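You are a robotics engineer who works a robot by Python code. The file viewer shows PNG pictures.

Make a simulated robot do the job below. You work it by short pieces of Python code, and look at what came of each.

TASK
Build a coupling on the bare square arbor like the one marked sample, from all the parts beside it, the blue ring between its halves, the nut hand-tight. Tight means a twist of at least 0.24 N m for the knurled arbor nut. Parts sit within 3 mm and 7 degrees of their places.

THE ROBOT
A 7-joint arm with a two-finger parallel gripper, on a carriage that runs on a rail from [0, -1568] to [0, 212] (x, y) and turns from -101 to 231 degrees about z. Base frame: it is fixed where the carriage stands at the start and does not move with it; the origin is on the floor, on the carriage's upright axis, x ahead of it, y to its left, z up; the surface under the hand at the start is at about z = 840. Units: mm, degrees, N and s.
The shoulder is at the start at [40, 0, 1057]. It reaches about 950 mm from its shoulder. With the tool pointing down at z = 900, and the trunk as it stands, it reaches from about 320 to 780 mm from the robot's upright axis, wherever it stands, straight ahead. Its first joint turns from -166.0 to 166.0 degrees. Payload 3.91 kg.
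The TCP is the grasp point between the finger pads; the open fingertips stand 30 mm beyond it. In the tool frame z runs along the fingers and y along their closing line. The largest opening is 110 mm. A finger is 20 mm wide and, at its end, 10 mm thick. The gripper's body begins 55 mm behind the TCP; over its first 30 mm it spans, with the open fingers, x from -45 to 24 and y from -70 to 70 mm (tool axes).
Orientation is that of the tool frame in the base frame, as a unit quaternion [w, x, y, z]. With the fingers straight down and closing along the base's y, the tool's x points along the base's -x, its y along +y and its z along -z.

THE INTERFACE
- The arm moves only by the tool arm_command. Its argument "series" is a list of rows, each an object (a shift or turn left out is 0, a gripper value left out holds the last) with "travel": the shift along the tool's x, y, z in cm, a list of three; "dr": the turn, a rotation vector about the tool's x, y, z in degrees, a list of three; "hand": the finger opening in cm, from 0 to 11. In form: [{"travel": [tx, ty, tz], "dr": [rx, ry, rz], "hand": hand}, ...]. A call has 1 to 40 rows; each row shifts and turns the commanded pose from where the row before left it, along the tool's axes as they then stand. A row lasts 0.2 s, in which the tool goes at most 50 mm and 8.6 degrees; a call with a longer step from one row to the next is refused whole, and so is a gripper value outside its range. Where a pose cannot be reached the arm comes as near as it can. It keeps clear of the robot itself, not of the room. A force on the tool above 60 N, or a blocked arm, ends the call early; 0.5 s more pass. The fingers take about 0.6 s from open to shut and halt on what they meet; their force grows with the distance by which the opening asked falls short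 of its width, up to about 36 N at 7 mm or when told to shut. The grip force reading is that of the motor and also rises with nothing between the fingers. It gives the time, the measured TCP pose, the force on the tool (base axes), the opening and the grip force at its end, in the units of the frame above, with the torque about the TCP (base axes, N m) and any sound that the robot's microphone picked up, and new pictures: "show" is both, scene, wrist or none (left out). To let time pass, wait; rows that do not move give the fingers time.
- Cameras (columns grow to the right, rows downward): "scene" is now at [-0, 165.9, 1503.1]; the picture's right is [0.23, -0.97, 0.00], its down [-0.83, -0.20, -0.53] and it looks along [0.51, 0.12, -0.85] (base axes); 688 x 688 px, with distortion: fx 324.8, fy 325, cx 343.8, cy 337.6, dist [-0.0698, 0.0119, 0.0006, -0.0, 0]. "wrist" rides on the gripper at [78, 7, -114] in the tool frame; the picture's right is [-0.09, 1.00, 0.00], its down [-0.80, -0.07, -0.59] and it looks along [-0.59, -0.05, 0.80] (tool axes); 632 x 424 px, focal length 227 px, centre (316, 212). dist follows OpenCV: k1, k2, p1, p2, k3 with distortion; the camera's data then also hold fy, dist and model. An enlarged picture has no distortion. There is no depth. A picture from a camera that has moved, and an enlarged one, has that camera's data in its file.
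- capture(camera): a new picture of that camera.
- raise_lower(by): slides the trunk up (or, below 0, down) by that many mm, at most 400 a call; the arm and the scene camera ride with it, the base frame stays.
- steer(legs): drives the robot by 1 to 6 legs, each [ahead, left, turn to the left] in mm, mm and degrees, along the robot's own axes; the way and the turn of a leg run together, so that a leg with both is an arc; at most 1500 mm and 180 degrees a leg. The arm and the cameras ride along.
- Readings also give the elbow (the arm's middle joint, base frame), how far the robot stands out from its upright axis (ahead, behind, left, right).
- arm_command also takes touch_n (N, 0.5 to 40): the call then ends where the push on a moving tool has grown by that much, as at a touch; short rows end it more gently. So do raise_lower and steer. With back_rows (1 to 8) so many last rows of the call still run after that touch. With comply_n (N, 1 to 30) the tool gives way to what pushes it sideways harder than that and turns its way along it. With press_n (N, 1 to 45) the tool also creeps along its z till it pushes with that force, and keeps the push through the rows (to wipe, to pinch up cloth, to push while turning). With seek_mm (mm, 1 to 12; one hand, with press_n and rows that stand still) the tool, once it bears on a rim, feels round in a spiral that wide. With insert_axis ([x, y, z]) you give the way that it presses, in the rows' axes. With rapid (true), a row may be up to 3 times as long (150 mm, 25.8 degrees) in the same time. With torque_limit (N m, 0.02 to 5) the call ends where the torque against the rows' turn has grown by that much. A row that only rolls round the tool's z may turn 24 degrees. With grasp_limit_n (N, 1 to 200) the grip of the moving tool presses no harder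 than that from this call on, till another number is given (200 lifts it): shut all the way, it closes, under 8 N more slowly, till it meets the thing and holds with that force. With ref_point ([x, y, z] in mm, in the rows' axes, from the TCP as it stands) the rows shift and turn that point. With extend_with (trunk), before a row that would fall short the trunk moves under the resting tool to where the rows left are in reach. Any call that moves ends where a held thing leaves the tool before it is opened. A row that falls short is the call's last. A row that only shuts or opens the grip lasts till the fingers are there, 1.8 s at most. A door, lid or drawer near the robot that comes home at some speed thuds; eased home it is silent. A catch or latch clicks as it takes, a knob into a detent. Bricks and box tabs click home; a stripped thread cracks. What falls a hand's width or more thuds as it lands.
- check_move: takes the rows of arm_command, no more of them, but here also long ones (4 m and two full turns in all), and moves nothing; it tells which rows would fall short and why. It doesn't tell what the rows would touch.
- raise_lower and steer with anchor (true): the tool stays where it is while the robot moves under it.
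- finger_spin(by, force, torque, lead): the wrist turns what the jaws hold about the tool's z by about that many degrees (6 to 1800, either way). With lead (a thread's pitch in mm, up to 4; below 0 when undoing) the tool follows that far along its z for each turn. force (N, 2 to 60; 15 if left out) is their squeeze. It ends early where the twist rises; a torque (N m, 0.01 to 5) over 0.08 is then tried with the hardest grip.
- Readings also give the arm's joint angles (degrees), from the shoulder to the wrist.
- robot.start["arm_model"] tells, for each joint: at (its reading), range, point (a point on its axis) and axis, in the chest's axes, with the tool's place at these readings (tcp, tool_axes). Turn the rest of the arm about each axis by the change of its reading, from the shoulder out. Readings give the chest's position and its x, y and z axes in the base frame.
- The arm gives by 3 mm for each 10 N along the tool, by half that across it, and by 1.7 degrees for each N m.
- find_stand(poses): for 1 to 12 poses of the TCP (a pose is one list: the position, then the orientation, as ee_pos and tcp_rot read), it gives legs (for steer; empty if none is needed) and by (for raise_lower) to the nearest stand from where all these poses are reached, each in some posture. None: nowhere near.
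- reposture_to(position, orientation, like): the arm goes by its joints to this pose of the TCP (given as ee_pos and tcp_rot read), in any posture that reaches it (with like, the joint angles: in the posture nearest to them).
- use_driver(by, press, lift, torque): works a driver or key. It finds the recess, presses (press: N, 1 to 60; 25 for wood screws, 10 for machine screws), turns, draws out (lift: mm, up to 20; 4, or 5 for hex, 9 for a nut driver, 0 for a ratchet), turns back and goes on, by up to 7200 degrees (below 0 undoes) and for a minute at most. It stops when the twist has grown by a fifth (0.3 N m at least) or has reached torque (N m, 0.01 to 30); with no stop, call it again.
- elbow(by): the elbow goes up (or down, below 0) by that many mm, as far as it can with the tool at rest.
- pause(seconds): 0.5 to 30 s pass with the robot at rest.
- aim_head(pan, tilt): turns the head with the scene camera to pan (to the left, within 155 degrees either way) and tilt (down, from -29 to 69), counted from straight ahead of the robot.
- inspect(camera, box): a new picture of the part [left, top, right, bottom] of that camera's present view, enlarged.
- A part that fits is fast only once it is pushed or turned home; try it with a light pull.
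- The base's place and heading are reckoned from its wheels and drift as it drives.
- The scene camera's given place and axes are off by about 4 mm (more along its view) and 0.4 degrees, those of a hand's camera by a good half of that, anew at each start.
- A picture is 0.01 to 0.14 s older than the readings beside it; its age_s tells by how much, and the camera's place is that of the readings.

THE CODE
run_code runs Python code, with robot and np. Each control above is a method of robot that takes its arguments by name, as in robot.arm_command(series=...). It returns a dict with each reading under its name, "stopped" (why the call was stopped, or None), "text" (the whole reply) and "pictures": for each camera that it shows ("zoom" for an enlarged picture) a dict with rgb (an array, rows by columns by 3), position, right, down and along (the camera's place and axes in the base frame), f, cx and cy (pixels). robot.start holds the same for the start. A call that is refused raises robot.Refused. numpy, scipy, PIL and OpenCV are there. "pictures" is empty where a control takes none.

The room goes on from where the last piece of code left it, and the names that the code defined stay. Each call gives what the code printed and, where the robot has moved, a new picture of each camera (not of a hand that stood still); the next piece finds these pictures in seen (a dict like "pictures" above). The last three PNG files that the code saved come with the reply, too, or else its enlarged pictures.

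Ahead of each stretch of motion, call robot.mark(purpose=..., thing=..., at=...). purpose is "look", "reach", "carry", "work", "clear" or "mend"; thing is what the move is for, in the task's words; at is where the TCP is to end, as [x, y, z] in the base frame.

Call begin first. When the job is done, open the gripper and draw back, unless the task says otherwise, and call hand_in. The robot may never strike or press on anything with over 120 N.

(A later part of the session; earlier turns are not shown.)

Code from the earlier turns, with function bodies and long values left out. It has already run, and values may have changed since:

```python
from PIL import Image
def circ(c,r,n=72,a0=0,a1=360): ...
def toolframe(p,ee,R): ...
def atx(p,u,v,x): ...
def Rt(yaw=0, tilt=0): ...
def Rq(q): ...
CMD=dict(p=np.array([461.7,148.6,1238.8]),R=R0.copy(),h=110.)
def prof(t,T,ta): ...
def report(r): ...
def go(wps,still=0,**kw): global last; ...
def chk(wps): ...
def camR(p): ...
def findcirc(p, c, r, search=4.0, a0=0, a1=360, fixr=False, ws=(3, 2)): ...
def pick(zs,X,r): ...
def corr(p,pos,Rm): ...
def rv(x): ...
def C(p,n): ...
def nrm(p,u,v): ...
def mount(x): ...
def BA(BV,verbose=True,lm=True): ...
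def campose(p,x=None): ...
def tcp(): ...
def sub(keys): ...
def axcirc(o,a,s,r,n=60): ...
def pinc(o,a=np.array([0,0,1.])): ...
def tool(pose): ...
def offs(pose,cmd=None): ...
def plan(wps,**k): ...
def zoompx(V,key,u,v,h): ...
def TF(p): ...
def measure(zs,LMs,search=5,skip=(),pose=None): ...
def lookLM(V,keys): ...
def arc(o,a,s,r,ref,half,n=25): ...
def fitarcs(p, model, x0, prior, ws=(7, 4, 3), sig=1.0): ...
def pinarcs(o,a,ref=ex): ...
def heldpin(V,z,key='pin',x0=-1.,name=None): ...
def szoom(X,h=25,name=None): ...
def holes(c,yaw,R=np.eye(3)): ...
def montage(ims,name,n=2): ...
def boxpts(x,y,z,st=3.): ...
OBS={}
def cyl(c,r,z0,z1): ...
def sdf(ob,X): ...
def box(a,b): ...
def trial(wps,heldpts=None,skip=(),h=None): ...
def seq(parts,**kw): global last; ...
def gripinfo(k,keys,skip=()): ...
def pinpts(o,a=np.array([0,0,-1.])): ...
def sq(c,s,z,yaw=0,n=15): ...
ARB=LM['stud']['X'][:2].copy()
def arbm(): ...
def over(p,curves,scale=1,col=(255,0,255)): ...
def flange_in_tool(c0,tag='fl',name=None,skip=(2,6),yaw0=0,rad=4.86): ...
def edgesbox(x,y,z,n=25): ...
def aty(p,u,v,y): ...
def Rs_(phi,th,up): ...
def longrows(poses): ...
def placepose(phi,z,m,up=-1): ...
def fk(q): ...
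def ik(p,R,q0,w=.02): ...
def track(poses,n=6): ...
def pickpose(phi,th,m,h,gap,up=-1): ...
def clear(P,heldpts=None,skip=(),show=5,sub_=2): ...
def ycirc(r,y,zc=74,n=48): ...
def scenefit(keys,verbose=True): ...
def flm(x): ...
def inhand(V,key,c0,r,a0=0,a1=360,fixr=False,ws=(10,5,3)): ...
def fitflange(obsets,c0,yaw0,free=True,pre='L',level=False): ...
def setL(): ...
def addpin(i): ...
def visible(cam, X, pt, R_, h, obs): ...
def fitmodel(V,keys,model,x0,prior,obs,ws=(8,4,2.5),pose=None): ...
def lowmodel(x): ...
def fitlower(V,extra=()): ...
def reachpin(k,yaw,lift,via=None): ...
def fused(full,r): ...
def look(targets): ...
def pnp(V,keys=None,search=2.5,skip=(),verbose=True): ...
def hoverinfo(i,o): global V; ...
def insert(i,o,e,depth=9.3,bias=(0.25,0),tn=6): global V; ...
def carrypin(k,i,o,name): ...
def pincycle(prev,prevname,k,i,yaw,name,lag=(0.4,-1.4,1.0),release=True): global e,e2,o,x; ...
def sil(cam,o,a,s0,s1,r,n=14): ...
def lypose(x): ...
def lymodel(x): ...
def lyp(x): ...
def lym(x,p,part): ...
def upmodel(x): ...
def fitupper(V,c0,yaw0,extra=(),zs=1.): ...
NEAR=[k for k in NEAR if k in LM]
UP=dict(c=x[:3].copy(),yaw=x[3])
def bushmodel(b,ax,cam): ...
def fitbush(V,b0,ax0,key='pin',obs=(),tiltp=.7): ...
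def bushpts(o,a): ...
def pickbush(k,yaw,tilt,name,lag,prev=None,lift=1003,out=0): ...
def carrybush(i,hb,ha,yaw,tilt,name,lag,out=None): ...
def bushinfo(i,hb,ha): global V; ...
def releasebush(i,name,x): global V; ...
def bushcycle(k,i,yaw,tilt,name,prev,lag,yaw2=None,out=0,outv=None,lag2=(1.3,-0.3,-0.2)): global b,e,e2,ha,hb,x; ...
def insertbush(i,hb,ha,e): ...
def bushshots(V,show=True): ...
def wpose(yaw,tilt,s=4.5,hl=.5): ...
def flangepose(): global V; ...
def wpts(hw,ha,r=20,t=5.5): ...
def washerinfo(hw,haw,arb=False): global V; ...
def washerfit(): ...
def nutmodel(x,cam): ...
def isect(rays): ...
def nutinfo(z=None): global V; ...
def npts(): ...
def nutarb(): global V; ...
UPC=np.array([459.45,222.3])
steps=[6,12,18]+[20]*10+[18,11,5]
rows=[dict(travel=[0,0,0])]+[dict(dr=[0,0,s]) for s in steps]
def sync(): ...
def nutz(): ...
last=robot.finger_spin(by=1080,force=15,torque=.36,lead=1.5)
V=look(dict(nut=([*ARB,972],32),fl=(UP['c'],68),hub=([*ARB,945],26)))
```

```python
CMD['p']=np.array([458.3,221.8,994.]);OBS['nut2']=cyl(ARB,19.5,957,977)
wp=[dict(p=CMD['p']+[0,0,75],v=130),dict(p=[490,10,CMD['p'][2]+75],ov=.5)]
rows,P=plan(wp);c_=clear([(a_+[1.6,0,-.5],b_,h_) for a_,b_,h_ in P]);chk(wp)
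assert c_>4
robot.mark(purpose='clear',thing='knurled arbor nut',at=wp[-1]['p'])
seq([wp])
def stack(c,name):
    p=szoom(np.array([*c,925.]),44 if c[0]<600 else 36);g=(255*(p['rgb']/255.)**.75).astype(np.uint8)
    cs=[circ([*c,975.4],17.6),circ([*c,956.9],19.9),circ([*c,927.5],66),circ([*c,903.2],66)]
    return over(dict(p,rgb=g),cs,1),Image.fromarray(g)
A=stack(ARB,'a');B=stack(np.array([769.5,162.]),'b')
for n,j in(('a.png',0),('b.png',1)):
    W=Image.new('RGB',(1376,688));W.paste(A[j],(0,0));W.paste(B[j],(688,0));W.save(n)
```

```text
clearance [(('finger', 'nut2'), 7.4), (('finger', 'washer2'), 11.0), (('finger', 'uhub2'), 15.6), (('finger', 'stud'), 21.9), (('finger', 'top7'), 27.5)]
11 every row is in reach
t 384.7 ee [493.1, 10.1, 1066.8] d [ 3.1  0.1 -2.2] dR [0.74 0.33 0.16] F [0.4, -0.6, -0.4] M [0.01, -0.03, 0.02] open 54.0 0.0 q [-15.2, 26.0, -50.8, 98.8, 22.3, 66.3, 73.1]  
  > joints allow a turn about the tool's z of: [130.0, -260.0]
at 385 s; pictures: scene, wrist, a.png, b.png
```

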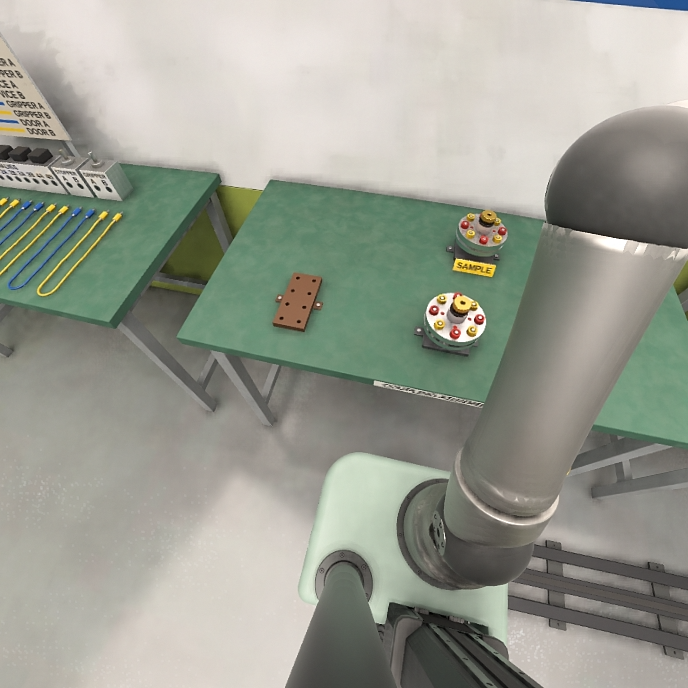

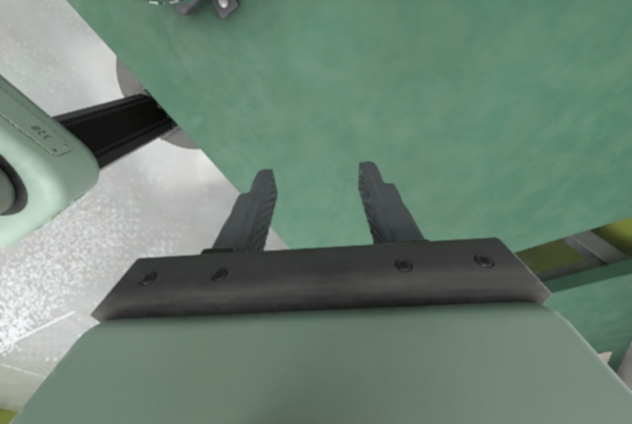

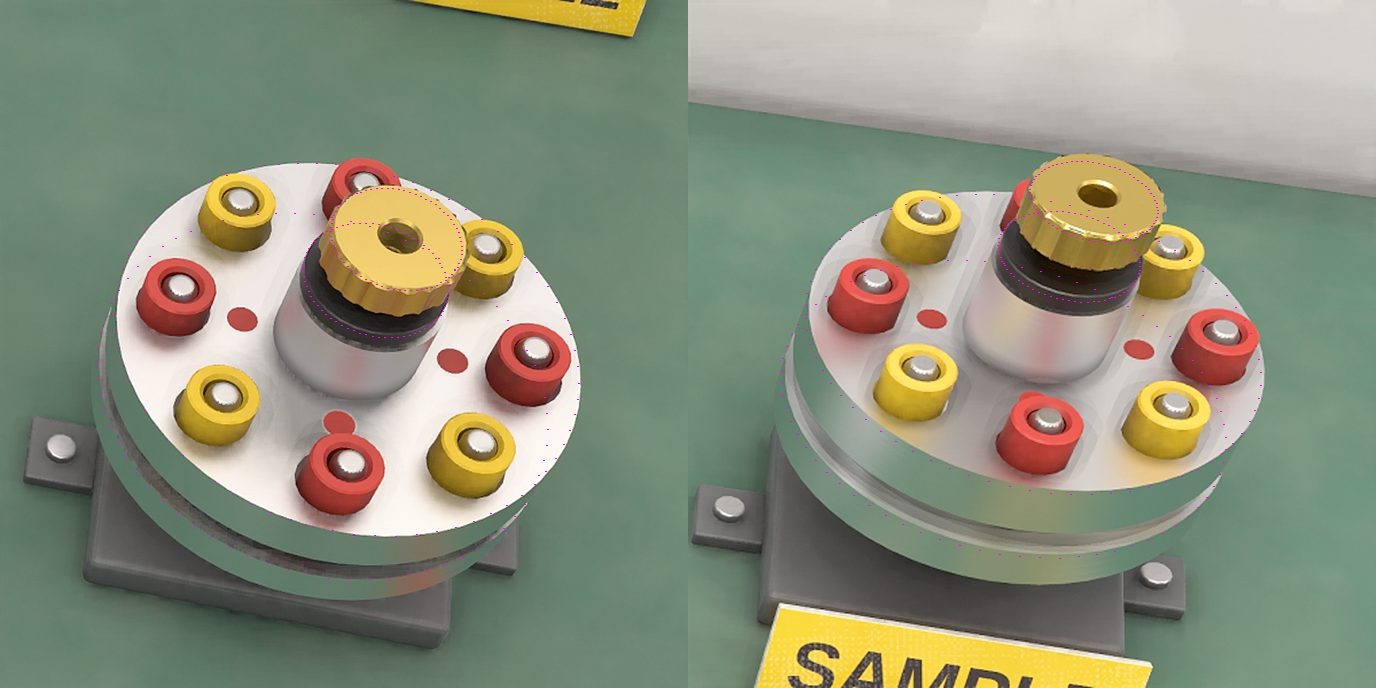

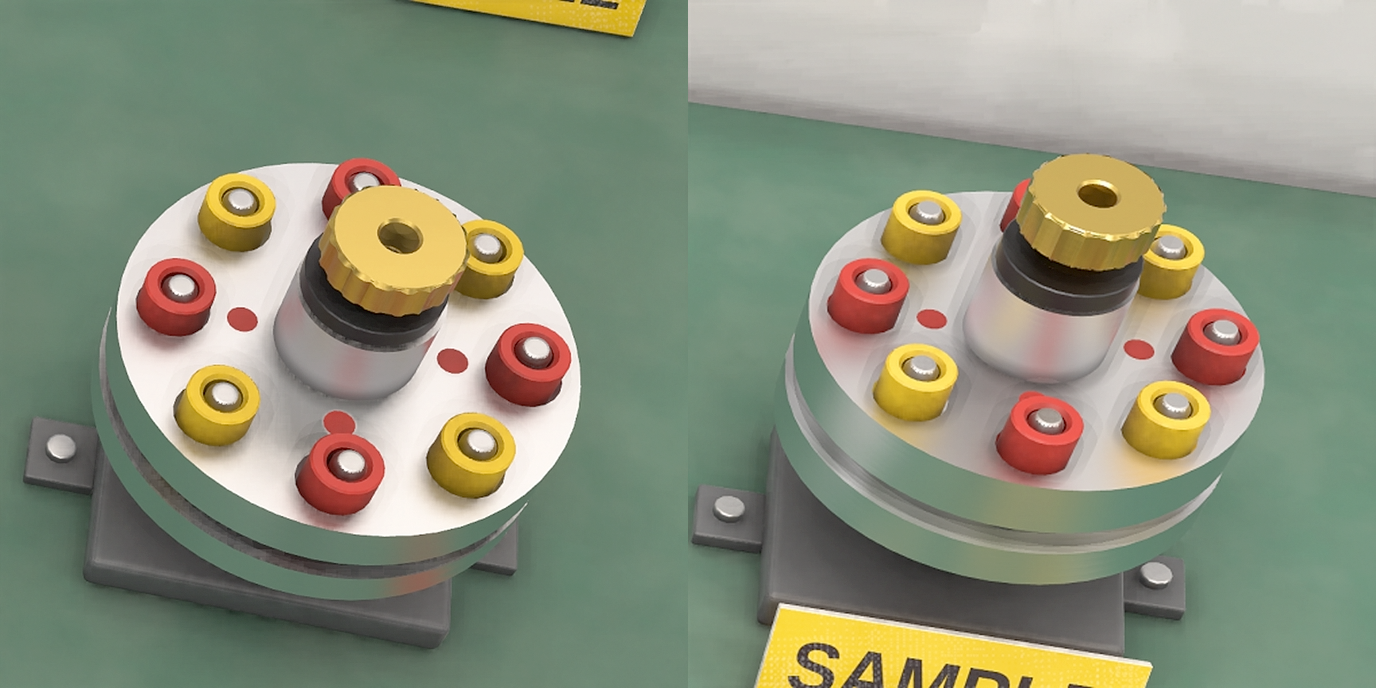

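```python
p=robot.inspect(camera='scene',box=[170,130,470,430])['pictures']['zoom'];Image.fromarray(p['rgb']).save('a.png')
p=robot.inspect(camera='scene',box=[380,170,640,430])['pictures']['zoom'];Image.fromarray(p['rgb']).save('b.png')
```

```text
at 385 s; pictures: a.png, b.png
```

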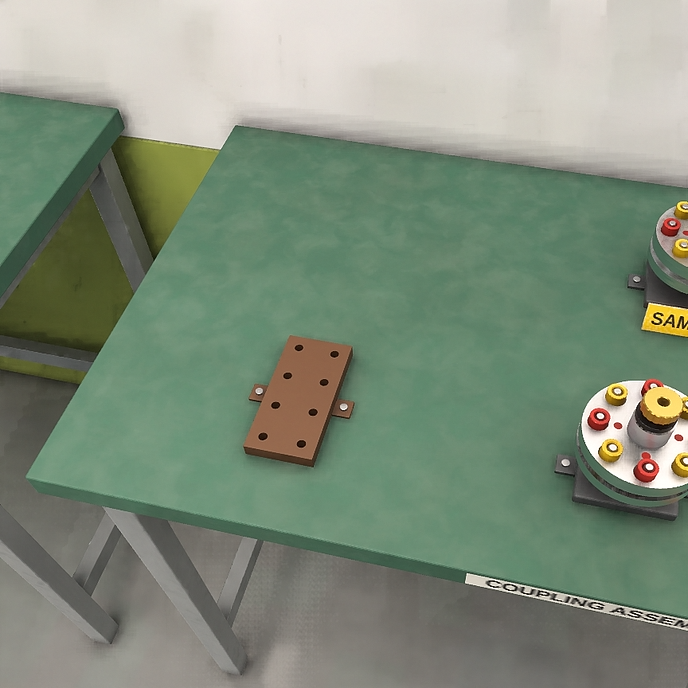

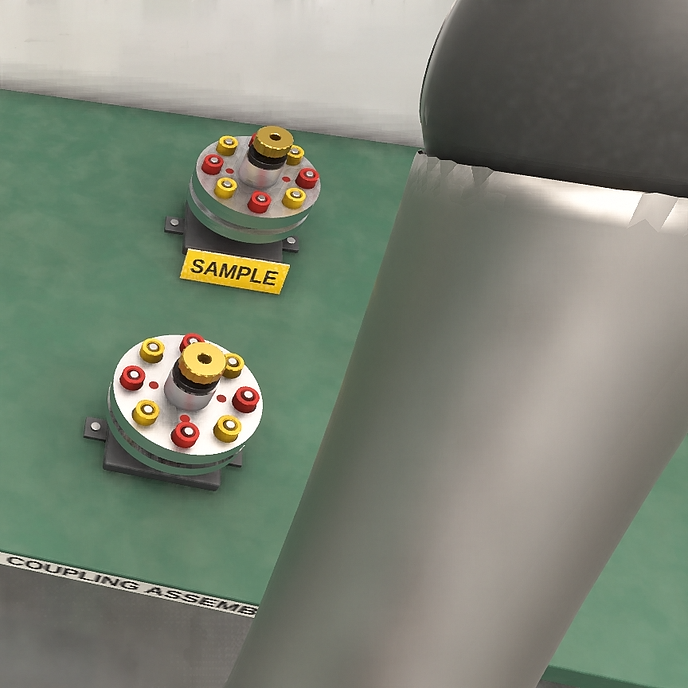

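Request:
hand_in()

```text
Handed in.
```

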